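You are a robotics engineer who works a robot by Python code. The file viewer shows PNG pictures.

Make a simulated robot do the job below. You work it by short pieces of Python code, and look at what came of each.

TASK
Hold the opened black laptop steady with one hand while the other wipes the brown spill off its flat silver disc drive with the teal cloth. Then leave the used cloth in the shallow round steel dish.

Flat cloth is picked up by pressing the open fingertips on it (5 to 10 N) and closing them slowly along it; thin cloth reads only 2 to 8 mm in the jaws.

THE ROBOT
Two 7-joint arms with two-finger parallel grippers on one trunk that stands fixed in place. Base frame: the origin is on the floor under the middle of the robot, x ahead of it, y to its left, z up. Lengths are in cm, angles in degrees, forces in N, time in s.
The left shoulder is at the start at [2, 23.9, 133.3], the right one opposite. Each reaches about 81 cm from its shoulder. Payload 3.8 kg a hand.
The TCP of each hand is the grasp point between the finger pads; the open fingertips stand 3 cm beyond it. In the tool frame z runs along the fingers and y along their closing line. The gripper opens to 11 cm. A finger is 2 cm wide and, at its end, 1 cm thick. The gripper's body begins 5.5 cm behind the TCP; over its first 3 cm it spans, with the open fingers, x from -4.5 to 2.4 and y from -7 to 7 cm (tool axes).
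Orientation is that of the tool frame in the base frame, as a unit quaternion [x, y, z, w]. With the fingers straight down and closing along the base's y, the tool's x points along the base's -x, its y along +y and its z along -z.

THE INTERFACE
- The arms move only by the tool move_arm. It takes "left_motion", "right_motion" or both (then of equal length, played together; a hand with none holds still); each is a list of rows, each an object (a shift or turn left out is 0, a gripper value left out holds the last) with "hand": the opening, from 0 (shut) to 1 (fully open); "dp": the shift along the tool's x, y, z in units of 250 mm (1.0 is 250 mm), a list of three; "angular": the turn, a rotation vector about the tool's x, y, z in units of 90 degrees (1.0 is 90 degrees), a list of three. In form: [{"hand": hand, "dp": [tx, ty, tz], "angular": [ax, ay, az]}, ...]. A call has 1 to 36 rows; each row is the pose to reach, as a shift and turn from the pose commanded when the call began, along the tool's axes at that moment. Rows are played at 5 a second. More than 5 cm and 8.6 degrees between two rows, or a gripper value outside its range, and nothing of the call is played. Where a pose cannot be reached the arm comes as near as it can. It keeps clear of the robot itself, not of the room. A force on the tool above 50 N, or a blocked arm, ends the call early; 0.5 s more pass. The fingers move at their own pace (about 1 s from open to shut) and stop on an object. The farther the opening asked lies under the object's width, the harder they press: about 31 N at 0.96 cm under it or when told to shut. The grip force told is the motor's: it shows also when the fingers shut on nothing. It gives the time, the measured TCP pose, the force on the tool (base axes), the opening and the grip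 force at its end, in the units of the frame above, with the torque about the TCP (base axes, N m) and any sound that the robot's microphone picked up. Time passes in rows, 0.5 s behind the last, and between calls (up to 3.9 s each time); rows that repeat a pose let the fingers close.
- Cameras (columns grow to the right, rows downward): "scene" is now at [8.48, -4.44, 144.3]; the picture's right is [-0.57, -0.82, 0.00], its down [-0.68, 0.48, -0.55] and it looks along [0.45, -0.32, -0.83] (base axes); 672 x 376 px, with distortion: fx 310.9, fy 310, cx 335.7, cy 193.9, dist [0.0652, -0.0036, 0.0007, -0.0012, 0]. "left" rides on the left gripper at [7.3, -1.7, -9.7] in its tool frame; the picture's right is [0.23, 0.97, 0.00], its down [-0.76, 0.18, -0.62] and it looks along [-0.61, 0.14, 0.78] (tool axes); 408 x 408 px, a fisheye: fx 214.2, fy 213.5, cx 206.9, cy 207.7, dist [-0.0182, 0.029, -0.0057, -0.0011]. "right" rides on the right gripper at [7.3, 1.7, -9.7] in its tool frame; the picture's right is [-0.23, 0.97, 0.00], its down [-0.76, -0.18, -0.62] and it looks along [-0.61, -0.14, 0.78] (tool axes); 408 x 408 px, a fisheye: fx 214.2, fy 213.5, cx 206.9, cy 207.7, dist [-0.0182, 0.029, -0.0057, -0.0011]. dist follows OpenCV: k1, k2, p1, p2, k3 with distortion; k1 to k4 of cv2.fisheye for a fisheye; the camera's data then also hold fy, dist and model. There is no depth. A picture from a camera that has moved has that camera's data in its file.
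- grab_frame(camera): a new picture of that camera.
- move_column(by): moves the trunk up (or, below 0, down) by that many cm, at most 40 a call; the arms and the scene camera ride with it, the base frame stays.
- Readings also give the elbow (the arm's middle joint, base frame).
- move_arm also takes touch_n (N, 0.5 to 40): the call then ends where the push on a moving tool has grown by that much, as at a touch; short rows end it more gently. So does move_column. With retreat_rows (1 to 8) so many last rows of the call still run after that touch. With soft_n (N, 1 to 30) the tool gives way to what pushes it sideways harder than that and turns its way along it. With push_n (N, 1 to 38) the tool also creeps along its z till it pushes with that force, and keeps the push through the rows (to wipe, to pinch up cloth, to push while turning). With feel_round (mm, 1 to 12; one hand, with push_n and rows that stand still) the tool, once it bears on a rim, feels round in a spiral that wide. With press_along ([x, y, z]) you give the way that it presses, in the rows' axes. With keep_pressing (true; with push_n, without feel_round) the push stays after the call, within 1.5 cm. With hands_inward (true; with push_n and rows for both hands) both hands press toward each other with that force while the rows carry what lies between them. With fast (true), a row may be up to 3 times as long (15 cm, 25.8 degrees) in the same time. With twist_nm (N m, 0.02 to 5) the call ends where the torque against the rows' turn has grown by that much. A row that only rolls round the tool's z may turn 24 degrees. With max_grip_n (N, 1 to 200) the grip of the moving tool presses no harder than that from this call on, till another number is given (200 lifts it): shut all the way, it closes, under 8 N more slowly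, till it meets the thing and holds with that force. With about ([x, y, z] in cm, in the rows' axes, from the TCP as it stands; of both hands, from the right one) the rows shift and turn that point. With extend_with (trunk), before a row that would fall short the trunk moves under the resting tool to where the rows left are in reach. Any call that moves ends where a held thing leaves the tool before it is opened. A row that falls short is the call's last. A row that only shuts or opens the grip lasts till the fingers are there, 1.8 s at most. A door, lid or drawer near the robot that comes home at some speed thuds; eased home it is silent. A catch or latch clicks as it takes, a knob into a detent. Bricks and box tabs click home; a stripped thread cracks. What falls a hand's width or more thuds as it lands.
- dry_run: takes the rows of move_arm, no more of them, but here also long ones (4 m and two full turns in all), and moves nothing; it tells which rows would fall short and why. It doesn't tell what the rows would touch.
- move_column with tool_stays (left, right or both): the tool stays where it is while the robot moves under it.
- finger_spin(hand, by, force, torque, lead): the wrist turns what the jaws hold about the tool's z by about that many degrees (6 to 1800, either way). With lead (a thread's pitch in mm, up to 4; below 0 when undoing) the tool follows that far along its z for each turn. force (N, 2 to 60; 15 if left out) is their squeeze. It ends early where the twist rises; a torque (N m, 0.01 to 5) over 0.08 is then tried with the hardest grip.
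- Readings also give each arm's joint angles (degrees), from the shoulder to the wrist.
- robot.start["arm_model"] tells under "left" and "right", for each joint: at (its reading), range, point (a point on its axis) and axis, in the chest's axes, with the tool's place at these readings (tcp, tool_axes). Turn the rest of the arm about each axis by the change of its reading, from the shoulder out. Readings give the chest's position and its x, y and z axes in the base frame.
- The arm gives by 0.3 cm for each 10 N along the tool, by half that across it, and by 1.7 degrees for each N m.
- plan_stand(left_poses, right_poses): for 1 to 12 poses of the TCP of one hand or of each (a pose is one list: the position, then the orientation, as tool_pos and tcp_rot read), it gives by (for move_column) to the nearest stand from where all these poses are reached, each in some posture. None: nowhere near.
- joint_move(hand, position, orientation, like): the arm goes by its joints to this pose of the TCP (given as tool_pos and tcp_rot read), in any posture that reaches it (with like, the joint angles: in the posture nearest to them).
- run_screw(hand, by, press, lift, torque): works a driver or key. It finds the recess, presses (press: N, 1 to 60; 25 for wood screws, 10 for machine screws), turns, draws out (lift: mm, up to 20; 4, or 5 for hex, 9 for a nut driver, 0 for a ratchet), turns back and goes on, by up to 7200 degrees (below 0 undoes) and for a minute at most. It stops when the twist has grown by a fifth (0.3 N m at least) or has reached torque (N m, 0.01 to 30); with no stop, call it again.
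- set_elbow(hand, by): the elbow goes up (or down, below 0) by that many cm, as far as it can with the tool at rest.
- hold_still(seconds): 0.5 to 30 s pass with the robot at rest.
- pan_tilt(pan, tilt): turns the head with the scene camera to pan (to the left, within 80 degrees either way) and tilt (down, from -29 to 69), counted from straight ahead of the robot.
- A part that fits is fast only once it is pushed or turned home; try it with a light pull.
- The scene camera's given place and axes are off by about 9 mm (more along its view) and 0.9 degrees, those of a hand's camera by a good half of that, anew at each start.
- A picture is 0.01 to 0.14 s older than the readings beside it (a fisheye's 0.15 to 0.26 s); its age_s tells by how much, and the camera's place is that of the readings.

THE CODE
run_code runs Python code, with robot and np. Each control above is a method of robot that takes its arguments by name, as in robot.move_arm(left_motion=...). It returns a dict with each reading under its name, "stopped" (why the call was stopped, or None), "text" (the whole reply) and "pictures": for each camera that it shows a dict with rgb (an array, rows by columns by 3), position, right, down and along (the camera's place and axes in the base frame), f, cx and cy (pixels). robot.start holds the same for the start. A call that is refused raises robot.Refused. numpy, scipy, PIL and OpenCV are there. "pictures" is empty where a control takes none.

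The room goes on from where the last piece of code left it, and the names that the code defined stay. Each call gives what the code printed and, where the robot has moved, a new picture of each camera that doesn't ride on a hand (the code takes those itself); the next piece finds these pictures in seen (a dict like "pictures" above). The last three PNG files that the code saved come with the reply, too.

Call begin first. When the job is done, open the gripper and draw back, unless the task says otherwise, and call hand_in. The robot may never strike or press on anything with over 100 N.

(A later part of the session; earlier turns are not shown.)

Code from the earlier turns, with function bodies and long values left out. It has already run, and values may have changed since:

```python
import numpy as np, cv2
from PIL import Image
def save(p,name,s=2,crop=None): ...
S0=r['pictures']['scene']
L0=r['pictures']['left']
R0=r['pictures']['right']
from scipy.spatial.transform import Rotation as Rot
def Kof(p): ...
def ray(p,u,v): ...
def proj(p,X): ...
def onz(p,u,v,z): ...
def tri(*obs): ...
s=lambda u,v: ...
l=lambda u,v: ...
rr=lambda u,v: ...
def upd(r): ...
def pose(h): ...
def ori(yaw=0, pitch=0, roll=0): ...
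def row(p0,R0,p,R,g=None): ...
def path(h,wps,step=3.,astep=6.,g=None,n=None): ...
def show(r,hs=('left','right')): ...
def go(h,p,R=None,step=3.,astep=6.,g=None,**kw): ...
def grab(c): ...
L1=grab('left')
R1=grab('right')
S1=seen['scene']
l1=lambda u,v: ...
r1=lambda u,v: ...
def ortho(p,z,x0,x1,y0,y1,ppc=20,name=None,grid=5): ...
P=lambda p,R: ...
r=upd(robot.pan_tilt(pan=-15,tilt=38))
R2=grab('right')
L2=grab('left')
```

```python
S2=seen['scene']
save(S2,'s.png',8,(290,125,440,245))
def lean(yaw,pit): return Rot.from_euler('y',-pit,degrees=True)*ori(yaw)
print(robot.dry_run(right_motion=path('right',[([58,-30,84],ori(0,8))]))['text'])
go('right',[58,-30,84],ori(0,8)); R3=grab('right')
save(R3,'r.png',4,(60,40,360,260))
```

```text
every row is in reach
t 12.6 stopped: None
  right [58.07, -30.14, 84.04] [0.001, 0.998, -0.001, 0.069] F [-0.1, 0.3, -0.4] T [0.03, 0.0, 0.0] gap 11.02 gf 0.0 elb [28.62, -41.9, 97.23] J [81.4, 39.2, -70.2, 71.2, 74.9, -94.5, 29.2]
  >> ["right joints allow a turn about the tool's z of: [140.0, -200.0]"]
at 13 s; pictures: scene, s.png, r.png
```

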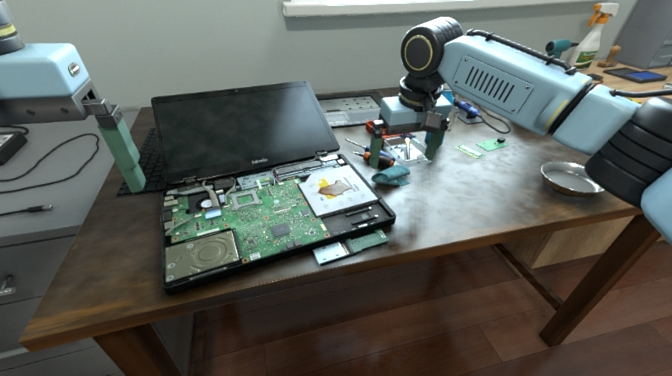

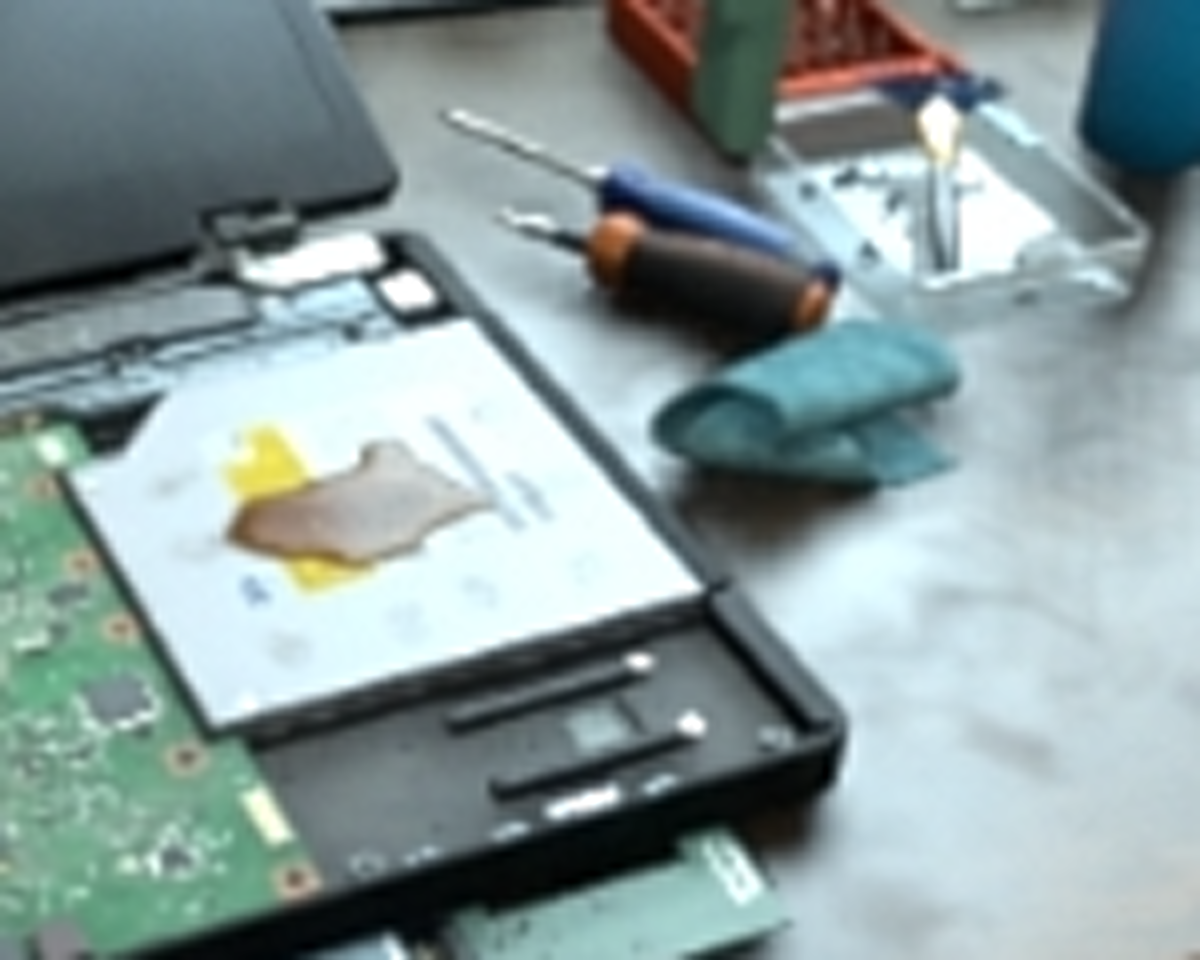

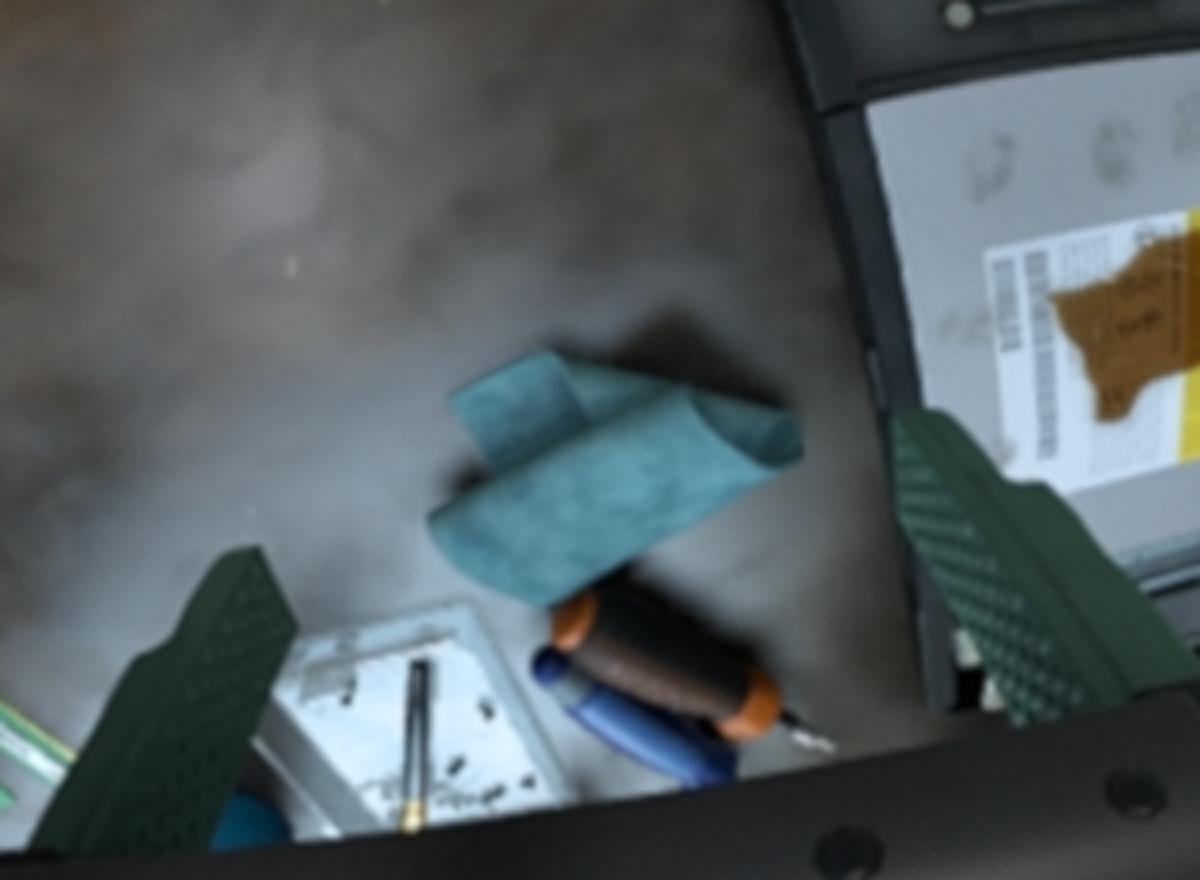

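```python
def mk(p,sc,ox=0,oy=0): return lambda u,v:(p,ox+(u+.5)/sc-.5,oy+(v+.5)/sc-.5)
r3=mk(R3,4,60,40); r2=mk(R2,3); r1z=mk(R1,8,160,110); s2=mk(S2,8,290,125)
pts={'A':((450,397),(551,497),(236,275),(955,463)),'B':((548,351),(597,474),(335,226),(880,485)),'C':((690,385),(661,492),(467,257),(775,410)),
'D':((802,440),(719,513),(590,312),(653,430)),'E':((428,518),(537,556),(207,408),(958,375)),'F':((545,605),(597,600),(330,503),(870,322)),
'orange':((572,622),(613,607),(360,520),(815,305)),'driveFR':((866,103),(735,360),None,(703,592)),'speck':((290,266),(478,428),None,None),'spilltip':((1050,298),(835,445),(835,150),(497,505))}
for k,v in pts.items():
    o=[f(*q) for f,q in zip((r3,r2,r1z,s2),v) if q]
    print(k,tri(*o[:3]) if k!='driveFR' else tri(*o[:2]),tri(*o))
ortho(R3,75.0,52,72,-42,-18,45,'r.png',grid=2)
```

```text
A (array([ 57.71, -32.85,  75.09]), [0.06, 0.15, 0.16]) (array([ 57.63, -32.29,  75.89]), [0.47, 0.62, 0.32, 1.4])
B (array([ 57.28, -30.45,  74.63]), [0.12, 0.18, 0.15]) (array([ 57.06, -29.91,  75.89]), [0.48, 0.66, 0.31, 1.42])
C (array([ 58.12, -27.58,  76.18]), [0.08, 0.15, 0.09]) (array([ 57.65, -27.15,  78.  ]), [0.61, 0.7, 0.35, 1.64])
D (array([ 60.17, -25.16,  75.75]), [0.19, 0.24, 0.09]) (array([ 60.5 , -24.81,  75.84]), [0.4, 0.68, 0.39, 1.42])
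E (array([ 60.64, -34.38,  75.41]), [0.05, 0.2, 0.2]) (array([ 60.3 , -33.64,  76.59]), [0.51, 0.71, 0.32, 1.51])
F (array([ 63.33, -32.02,  76.39]), [0.11, 0.14, 0.15]) (array([ 63.37, -31.75,  76.69]), [0.37, 0.42, 0.14, 0.91])
orange (array([ 63.78, -31.37,  76.68]), [0.18, 0.18, 0.13]) (array([ 64.24, -31.04,  76.57]), [0.57, 0.57, 0.37, 1.45])
driveFR (array([ 52.49, -23.3 ,  76.33]), [0.13, 0.13]) (array([ 52.74, -22.96,  76.99]), [0.51, 0.71, 1.21])
speck (array([ 54.01, -36.01,  72.86]), [0.12, 0.12]) (array([ 54.01, -36.01,  72.86]), [0.12, 0.12])
spilltip (array([ 57.2 , -19.23,  76.23]), [0.06, 0.14, 0.11]) (array([ 57.26, -19.12,  76.84]), [0.4, 0.51, 0.28, 1.17])
at 13 s; pictures: r.png
```

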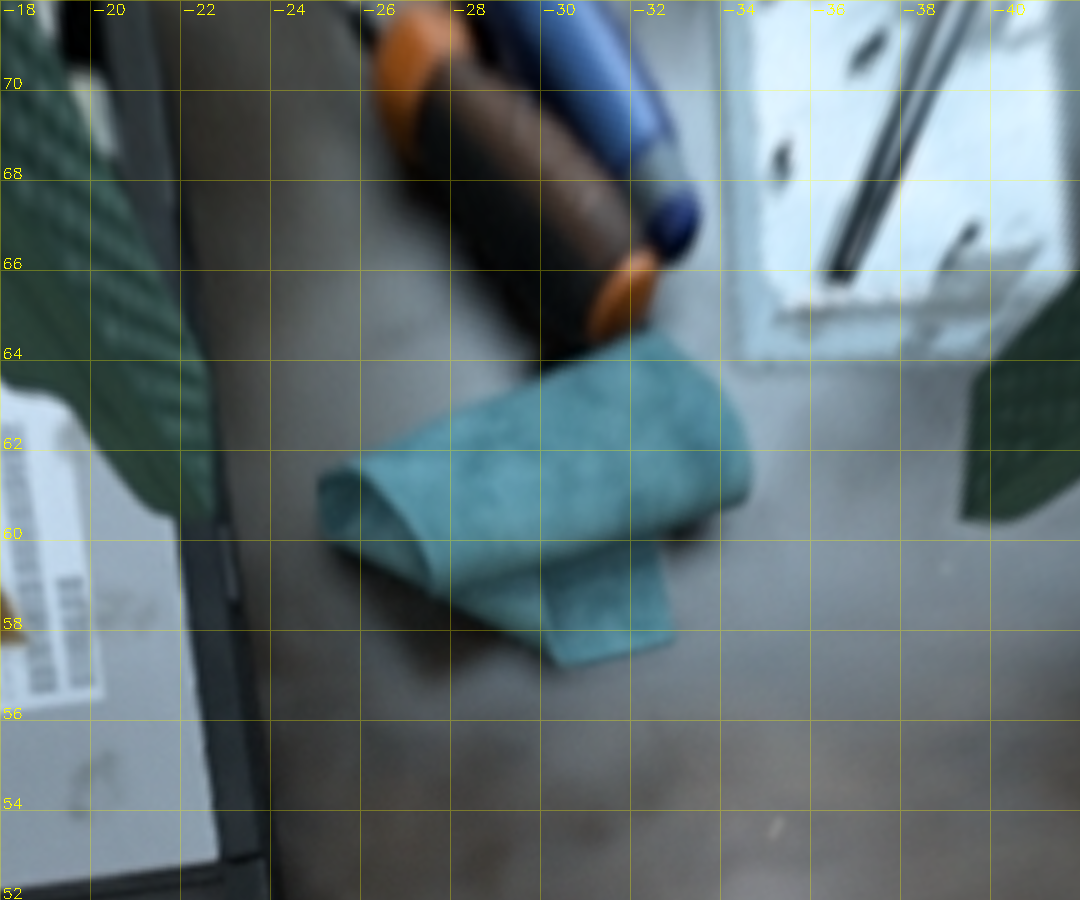

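```python
go('right',[51,-36,81],ori(0,0))
r=go('right',[51,-36,75],ori(0,0),step=0.3,touch_n=3)
r=upd(robot.hold_still(seconds=0.6)); show(r,('right',))
go('right',[52,-34,85],ori(0,0))
for yaw in (-70,110):
  for pit in (0,5,10):
    print(yaw,pit,robot.dry_run(right_motion=path('right',[([56,-31,85],lean(yaw,pit)),([59.9,-29,83],None),([59.9,-29,77.5],None)],step=5,astep=8))['text'])
```

```text
t 13.8 stopped: None
  right [50.95, -35.98, 81.05] [0.0, 1.0, -0.001, 0.003] F [0.0, 0.1, 0.6] T [-0.03, 0.0, 0.0] gap 11.02 gf 0.1 elb [23.41, -47.97, 96.67] J [77.1, 52.5, -70.9, 83.6, 80.9, -97.4, 29.2]
  >> ["right joints allow a turn about the tool's z of: [140.0, -200.0]"]
t 16.7 stopped: stopped in row 12 (right hand): the force on the tool changed by as much as was asked; the commanded pose now lies on the row's line, as far along as the tool got
  right [51.03, -35.99, 77.96] [0.002, 1.0, 0.001, -0.001] F [0.9, -1.3, -0.2] T [0.0, -0.02, -0.01] gap 11.02 gf 0.1 elb [23.67, -47.39, 95.09] J [74.1, 51.8, -71.5, 82.2, 79.6, -94.4, 28.4]
  >> ["right joints allow a turn about the tool's z of: [140.0, -200.0]", "stopped in row 12 (right hand): the force on the tool changed by as much as was asked; the commanded pose now lies on the row's line, as far along as the tool got"]
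t 17.3 stopped: None
  right [51.03, -35.99, 77.96] [0.001, 1.0, 0.001, -0.001] F [1.3, 0.4, 0.3] T [0.0, -0.03, 0.01] gap 11.02 gf 0.0 elb [23.67, -47.39, 95.09] J [74.0, 51.8, -71.5, 82.2, 79.6, -94.4, 28.4]
t 18.4 stopped: None
  right [52.09, -34.24, 85.21] [0.001, 1.0, 0.001, -0.001] F [0.0, 0.4, -0.7] T [0.01, -0.02, 0.0] gap 11.02 gf 0.1 elb [25.15, -46.02, 97.92] J [81.0, 48.2, -68.8, 80.2, 81.6, -103.2, 30.0]
  >> ["right joints allow a turn about the tool's z of: [140.0, -200.0]"]
-70 0 every row is in reach
-70 5 every row is in reach
-70 10 every row is in reach
110 0 every row is in reach
110 5 every row is in reach
110 10 every row is in reach
at 18 s; pictures: scene
```

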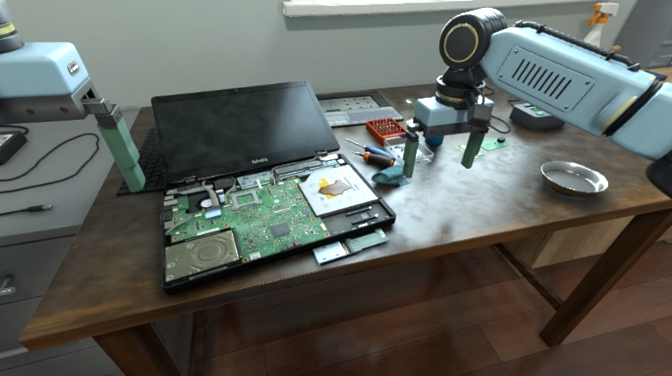

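```python
go('right',[51,-36,79],ori(0,0))
r=go('right',[51,-36,75.5],ori(0,0),step=0.2,touch_n=6)
r=upd(robot.hold_still(seconds=0.6)); show(r,('right',))
R4=grab('right'); S4=grab('scene')
save(R4,'r.png',3,(0,0,408,300)); save(S4,'s.png',6,(340,100,520,240))
go('right',[52,-34,85],ori(0,0))
```

```text
t 19.4 stopped: None
  right [51.16, -35.82, 79.12] [-0.003, 1.0, -0.002, 0.001] F [-0.2, 0.8, 0.0] T [0.01, -0.01, 0.03] gap 11.02 gf 0.1 elb [23.7, -47.49, 95.42] J [74.0, 51.5, -69.6, 82.5, 78.8, -96.4, 28.4]
  >> ["right joints allow a turn about the tool's z of: [140.0, -200.0]"]
t 21.4 stopped: stopped in row 8 (right hand): the force on the tool changed by as much as was asked; the commanded pose now lies on the row's line, as far along as the tool got
  right [50.91, -35.62, 78.0] [-0.002, 1.0, -0.001, 0.0] F [0.7, -0.3, 2.3] T [0.02, 0.0, 0.01] gap 11.01 gf 0.1 elb [23.68, -47.25, 94.91] J [72.8, 51.5, -69.6, 82.9, 78.4, -95.4, 28.7]
  >> ["right joints allow a turn about the tool's z of: [140.0, -200.0]", "stopped in row 8 (right hand): the force on the tool changed by as much as was asked; the commanded pose now lies on the row's line, as far along as the tool got"]
t 22.0 stopped: None
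  right [50.91, -35.62, 78.0] [-0.002, 1.0, -0.002, 0.0] F [-0.1, -0.5, 0.4] T [0.03, -0.01, 0.02] gap 11.01 gf 0.1 elb [23.68, -47.25, 94.91] J [72.8, 51.6, -69.6, 83.0, 78.4, -95.4, 28.7]
t 23.1 stopped: None
  right [52.04, -34.01, 85.13] [0.001, 1.0, 0.001, 0.002] F [0.2, 1.0, -0.5] T [-0.01, 0.02, -0.02] gap 11.02 gf 0.0 elb [25.46, -45.78, 97.53] J [79.8, 48.0, -66.8, 80.6, 80.4, -103.9, 30.1]
  >> ["right joints allow a turn about the tool's z of: [140.0, -200.0]"]
at 23 s; pictures: scene, r.png, s.png
```

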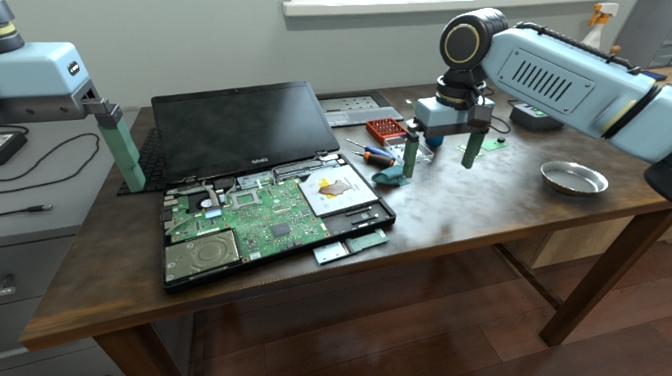

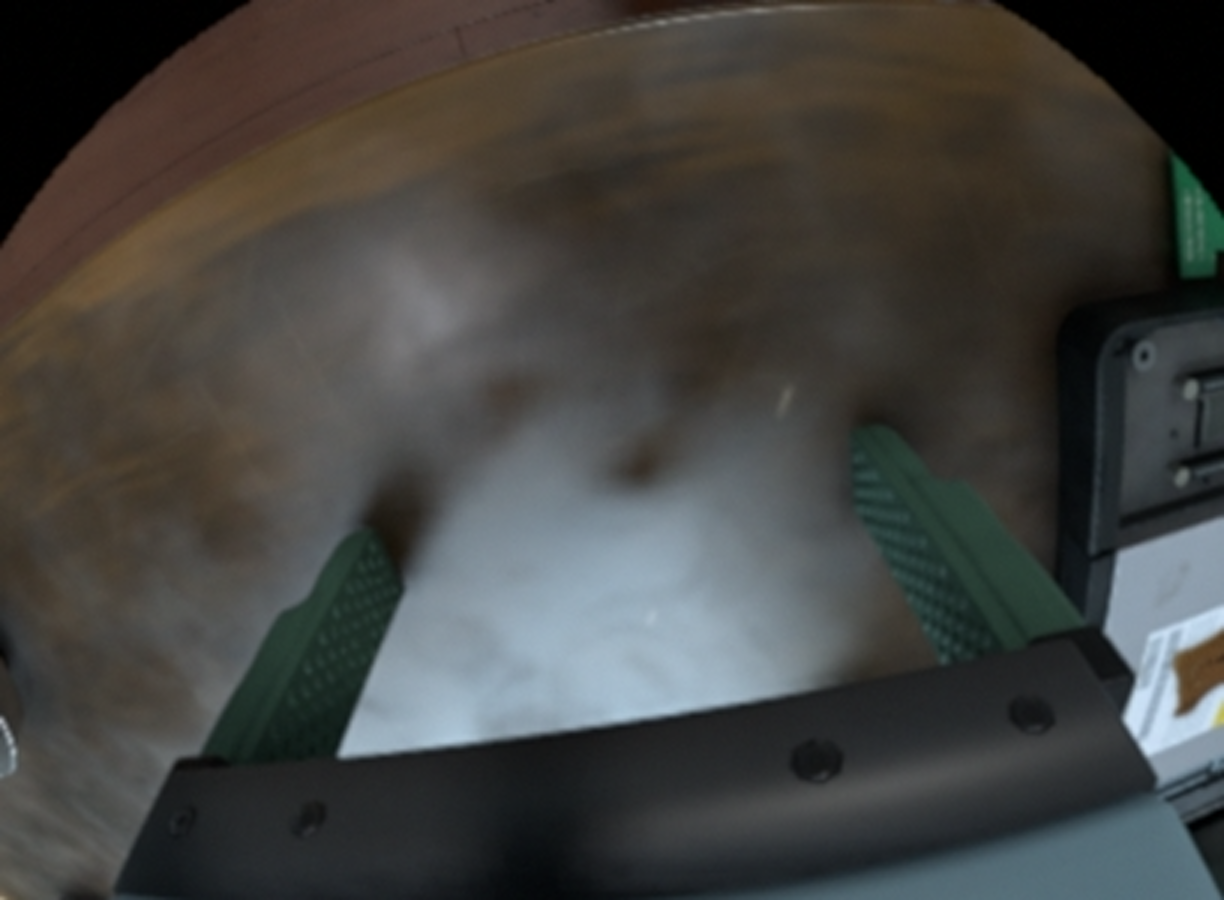

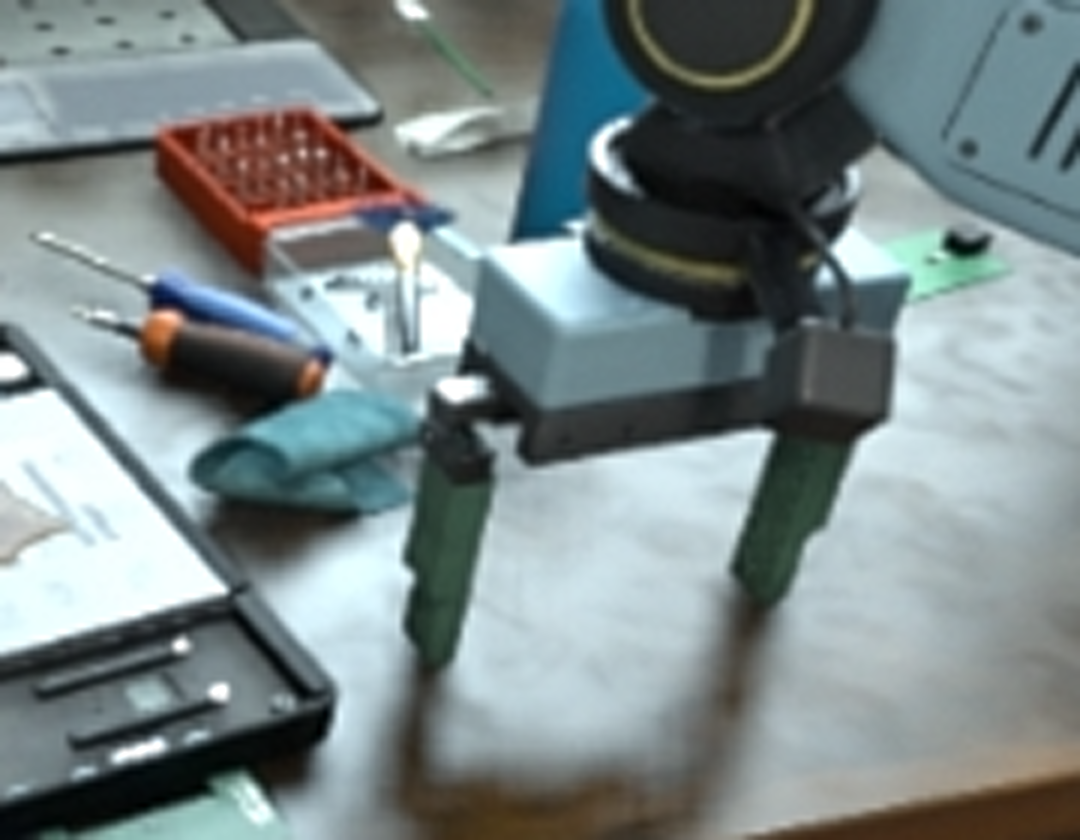

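```python
from scipy.optimize import least_squares
r4=mk(R4,3); l2=mk(L2,3); s4=mk(S4,6,340,100)
camof={id(p):c for c,ps in {'right':[R0,R1,R2,R3,R4],'left':[L0,L1,L2],'scene':[S0,S1,S2,S4]}.items() for p in ps}
obs={
'dFL':[s(856,727),l(414,251),l1(232,390),r1(921,268),r2(1005,292),l2(160,443),s2(213,725)],
'dFR':[s(1013,617),l(270,254),l1(108,402),r1(712,322),r2(735,360),r3(866,103),l2(32,452),s2(703,592),r4(1116,553)],
'dBR':[s(893,505),l1(150,543),r1(772,516),r2(801,597),s2(470,320),l2(88,607)],
'chip':[s(763,803),l(500,245),l1(314,374),r1(1019,236),rr(930,412),r2(1115,257),l2(247,427)],
'dot':[s(996,653),l(296,237),l1(130,381),r1(746,287),r2(780,313),r3(958,14),l2(50,430),s2(640,662),r4(1182,476),s4(181,647)],
'dot2':[s(1019,677),l(296,210),l1(123,353),r1(732,246),r2(764,260),l2(43,398),s2(690,723),r4(1191,388),s4(218,692)],
'boss':[r1(696,237),r2(716,245),r4(1143,355),s2(773,738),s4(283,704)],
'blue':[s(535,811),l(606,352),l1(455,489),r1(1150,343),l2(419,560)],
'hdds':[s(520,936),l(667,289),l1(516,404),r1(1186,246),l2(486,461)],
'speck1':[r4(785,400),r2(527,302),r1(550,280)],
'speck2':[r4(651,617),r3(290,266),r2(478,428)],
'tip':[r3(1050,298),r1z(835,150),s2(497,505),s(926,600),l(308,311)],
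}
for k,v in pts.items():
    if k in 'ABCE': obs[k]=[f(*q) for f,q in zip((r3,r2,r1z,s2),v)]
fixz={'speck1':75.,'speck2':75.}
def corr(p,c):
    B=np.stack([p['right'],p['down'],p['along']],1); q=dict(p)
    B2=B@Rot.from_rotvec(c[3:],degrees=True).as_matrix()
    q['position']=p['position']+B@c[:3]; q['right'],q['down'],q['along']=B2.T; return q
names=list(obs); X0=np.array([tri(*obs[k])[0] for k in names]); ci={'right':0,'left':1,'scene':2}
# fingertips seen by the scene camera at the table touch
tips=[(np.array([50.91,-35.62+6,75.0]),s4(432,660)),(np.array([50.91,-35.62-6,75.0]),s4(763,598))]
def res(x):
    C=x[:18].reshape(3,6); X=x[18:].reshape(-1,3); o=[]
    for k,Xk in zip(names,X):
        for p,u,v in obs[k]: o+=list((proj(corr(p,C[ci[camof[id(p)]]]),Xk)[0]-[u,v])/0.6)
        if k in fixz: o.append((Xk[2]-75)/.05)
    for Xk,(p,u,v) in tips: o+=list((proj(corr(p,C[2]),Xk)[0]-[u,v])/1.5)
    o+=list(C[0]/[.3,.3,.5,.4,.4,.4])+list(C[1]/[.3,.3,.5,.4,.4,.4])+list(C[2]/[.6,.6,.9,.7,.7,.7])
    return np.array(o)
sol=least_squares(res,np.r_[np.zeros(18),X0.ravel()],loss='soft_l1')
CC=sol.x[:18].reshape(3,6); print(CC.round(2)); print('rms',np.sqrt((sol.fun**2).mean()))
for k,Xk in zip(names,sol.x[18:].reshape(-1,3)): print(k,Xk.round(2))
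def cg(c): return corr(grab(c),CC[ci[c]])
R3c=corr(R3,CC[0]); R1c=corr(R1,CC[0]); R2c=corr(R2,CC[0])
ortho(R3c,76.5,52,72,-42,-18,45,'r.png',grid=2)
ortho(R1c,77.1,48,70,-28,-4,45,'l.png',grid=2)
```

```text
[[ 0.39  0.57  0.04 -0.03 -0.12 -0.46]
 [-0.07  0.25 -0.36 -0.17 -0.52 -0.02]
 [-0.01  0.44 -0.74 -0.08  1.02 -0.32]]
rms 0.9609085323129843
dFL [ 51.16 -10.69  76.96]
dFR [ 52.93 -23.15  77.01]
dBR [ 65.9  -21.39  76.9 ]
chip [49.47 -4.04 76.75]
dot [ 51.25 -20.96  76.56]
dot2 [ 48.84 -21.25  76.6 ]
boss [ 47.99 -23.    76.57]
blue [56.41  6.84 77.07]
hdds [49.54 10.13 76.79]
speck1 [ 48.9  -31.21  75.01]
speck2 [ 54.09 -35.19  75.01]
tip [ 57.52 -19.23  76.96]
A [ 58.4  -32.81  75.14]
B [ 57.71 -30.27  75.36]
C [ 58.02 -27.41  77.83]
E [ 61.13 -34.19  75.92]
at 23 s; pictures: r.png, l.png
```

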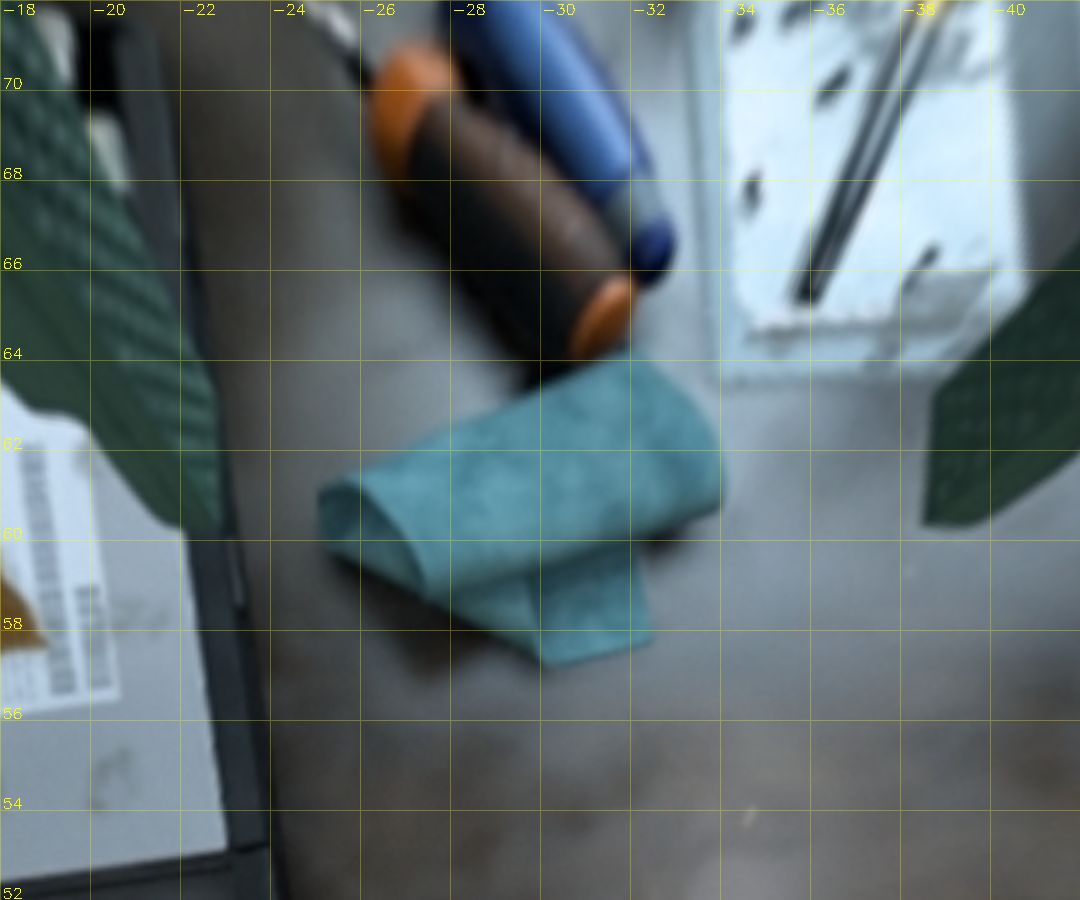

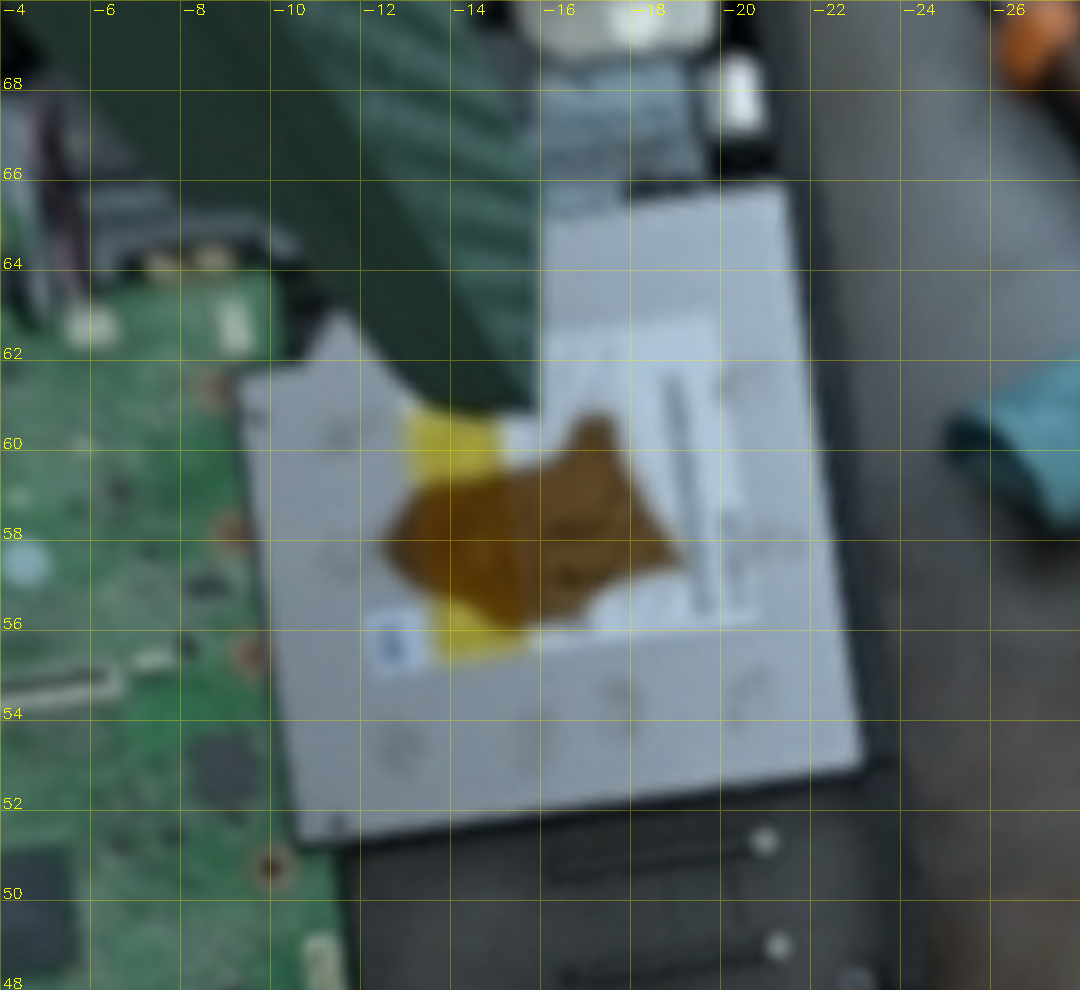

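```python
go('right',[55,-31,86],ori(108),astep=7)
go('right',[59.8,-28.9,84],ori(108),g=0.7)
R5=cg('right'); S5=cg('scene')
save(R5,'r.png',4,(60,40,360,260)); save(S5,'s.png',6,(300,80,480,220))
ortho(R5,76.5,52,72,-42,-18,45,'l.png',grid=2)
```

```text
t 26.7 stopped: None
  right [54.93, -31.22, 85.9] [0.811, -0.586, -0.001, 0.0] F [0.7, 0.9, 0.6] T [0.01, 0.01, 0.02] gap 11.02 gf 0.1 elb [28.19, -42.94, 98.97] J [84.2, 41.0, -71.8, 72.1, 81.3, -102.4, -78.8]
  >> ["right joints allow a turn about the tool's z of: [250.0, -90.0]"]
t 27.6 stopped: None
  right [59.88, -28.71, 83.84] [0.808, -0.589, -0.001, 0.001] F [-0.5, 0.7, 0.6] T [-0.01, -0.01, 0.02] gap 7.67 gf 0.1 elb [31.61, -37.12, 99.15] J [84.9, 29.1, -73.1, 52.7, 77.8, -98.8, -85.7]
  >> ["right joints allow a turn about the tool's z of: [260.0, -80.0]"]
at 28 s; pictures: scene, r.png, s.png, l.png
```

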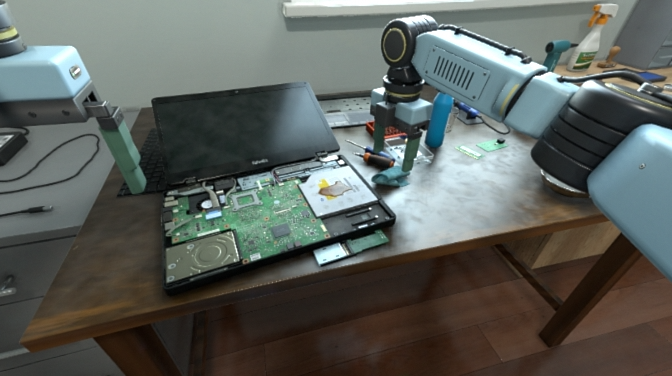

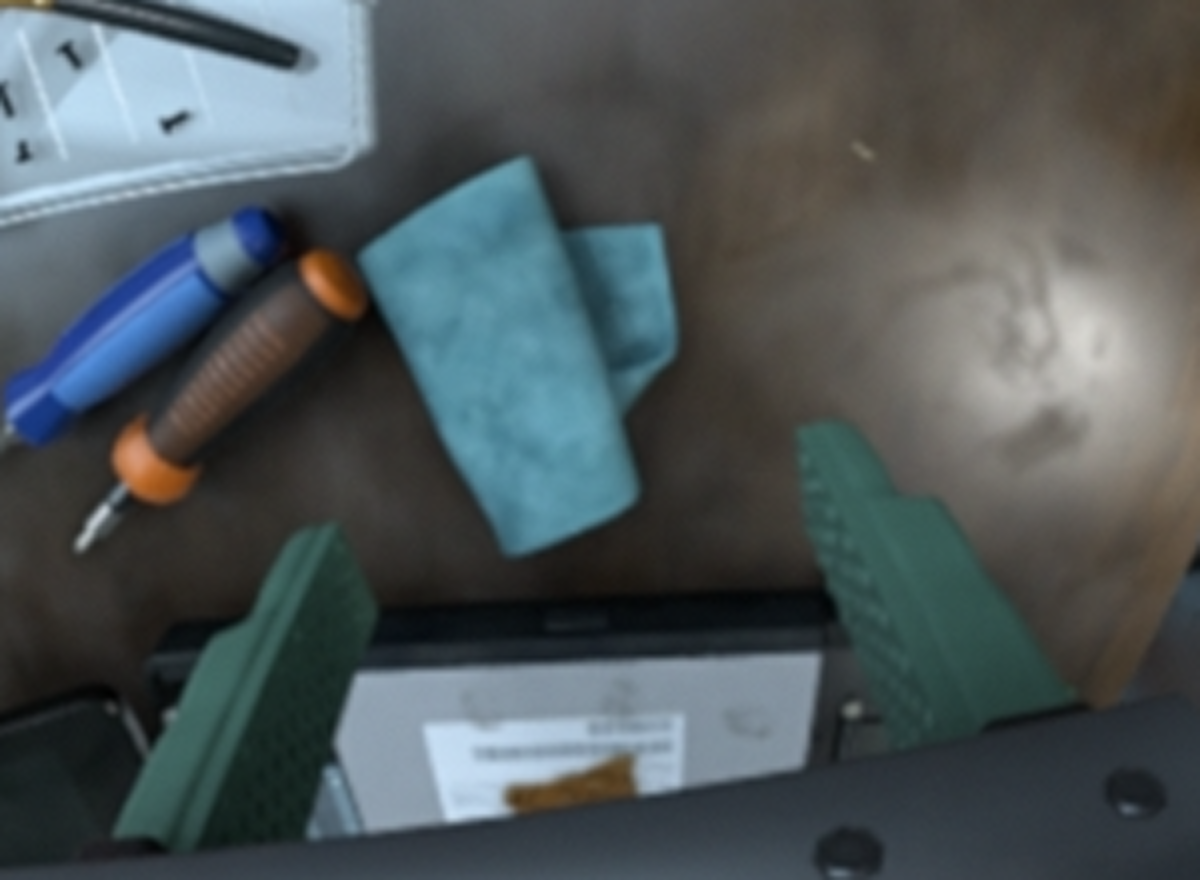

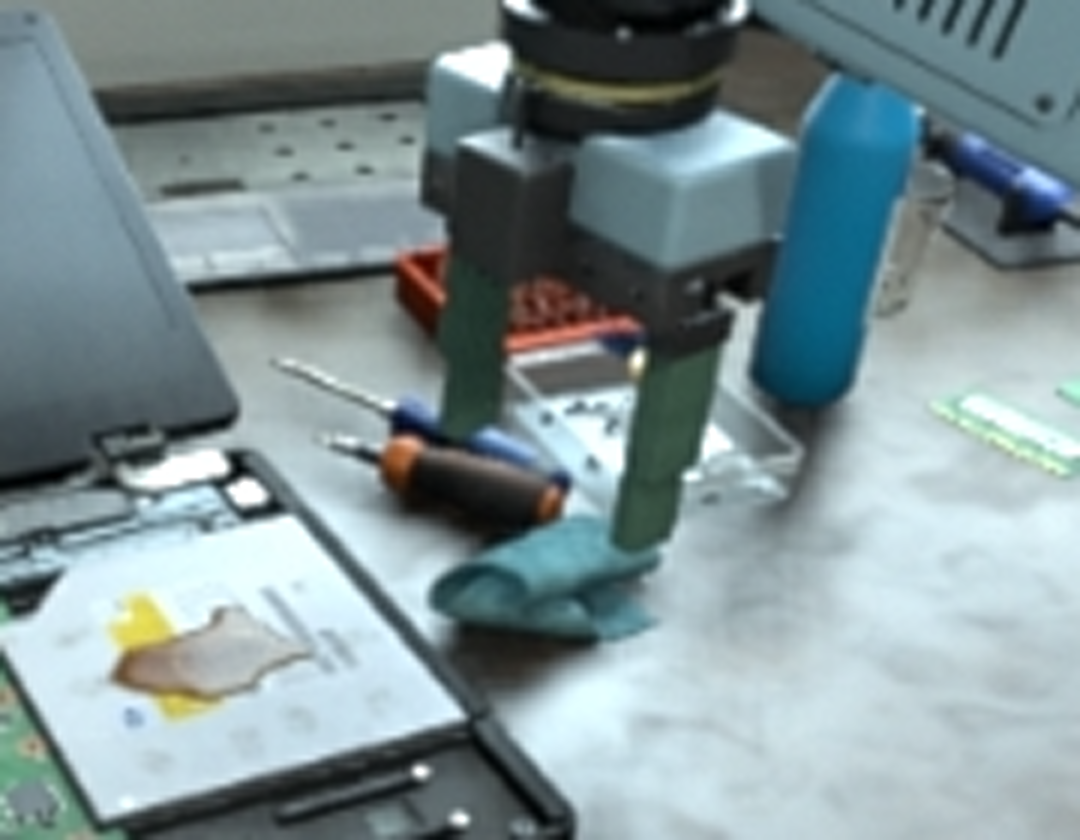

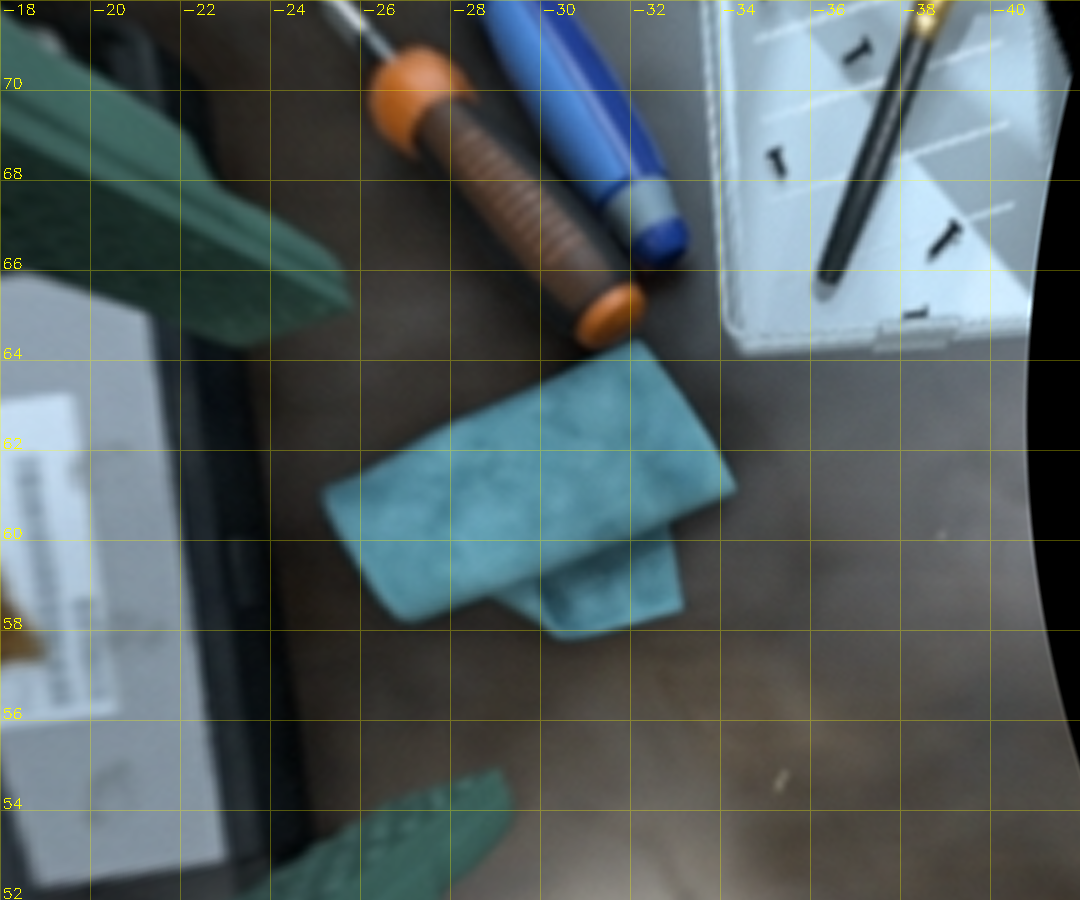

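```python
go('right',[60.45,-29.2,82],ori(112),g=0.65)
r=go('right',[60.45,-29.2,78.8],ori(112),step=0.4,touch_n=4)
R6=cg('right'); S6=cg('scene')
save(R6,'r.png',4,(60,40,360,280)); save(S6,'s.png',8,(330,120,450,220))
```

```text
t 28.4 stopped: None
  right [60.5, -29.22, 81.96] [0.83, -0.558, 0.0, -0.001] F [0.8, 0.9, -0.7] T [0.01, -0.02, 0.0] gap 7.23 gf 0.0 elb [31.48, -36.75, 98.07] J [83.6, 28.4, -73.5, 49.8, 76.9, -96.5, -92.3]
  >> ["right joints allow a turn about the tool's z of: [270.0, -80.0]"]
t 30.4 stopped: None
  right [60.37, -29.3, 78.79] [0.83, -0.558, 0.001, 0.0] F [-0.1, 0.4, 0.1] T [0.03, 0.0, 0.0] gap 7.23 gf 0.0 elb [31.26, -36.82, 96.74] J [80.5, 28.4, -73.5, 50.0, 75.9, -93.6, -92.2]
  >> ["right joints allow a turn about the tool's z of: [270.0, -80.0]"]
at 30 s; pictures: scene, r.png, s.png
```

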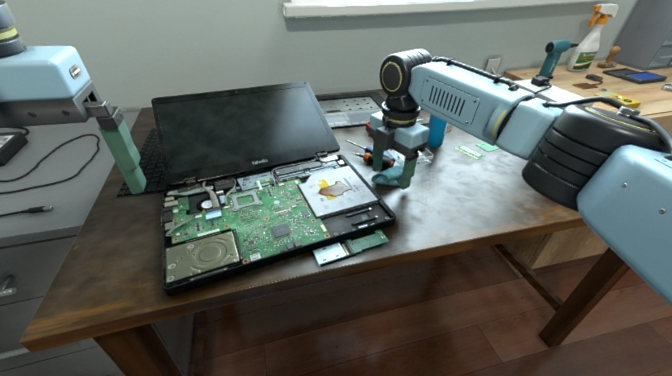

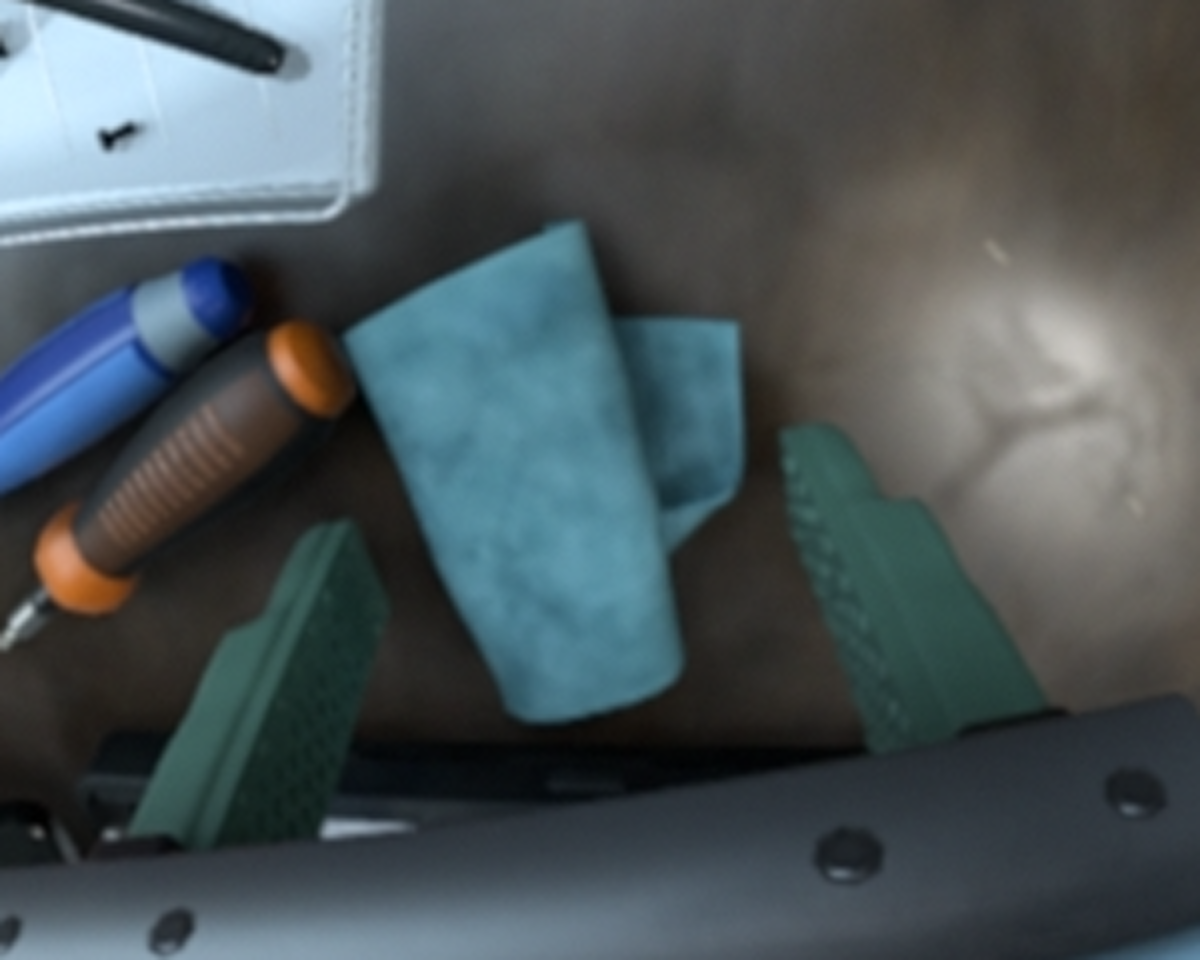

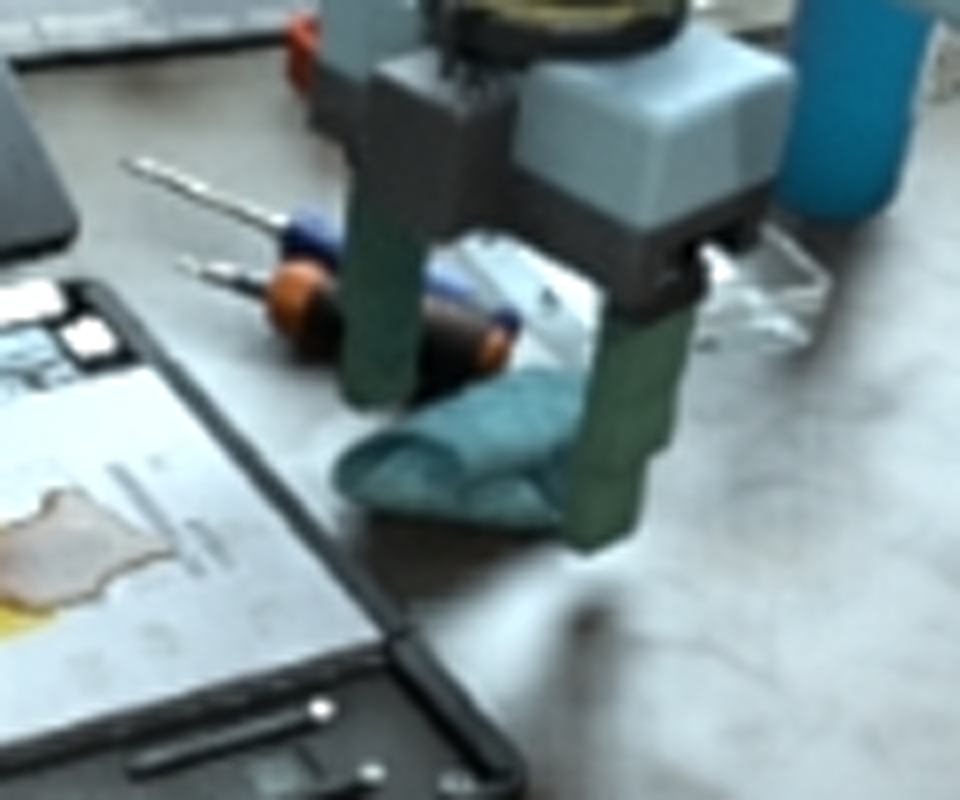

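```python
r=upd(robot.move_arm(right_motion=[{'hand':float(g)} for g in np.linspace(0.62,0.3,10)],max_grip_n=20)); show(r,('right',))
R7=cg('right'); S7=cg('scene')
save(R7,'r.png',4,(60,40,360,280)); save(S7,'s.png',8,(330,120,450,220))
```

```text
t 33.4 stopped: None
  right [60.38, -29.38, 78.99] [0.827, -0.562, 0.001, 0.001] F [-0.3, 0.0, 0.0] T [-0.01, -0.01, 0.01] gap 3.31 gf 0.1 elb [31.26, -36.82, 96.74] J [80.6, 28.4, -73.5, 50.0, 75.9, -93.7, -91.7]
  >> ["right joints allow a turn about the tool's z of: [270.0, -80.0]"]
at 33 s; pictures: scene, r.png, s.png
```

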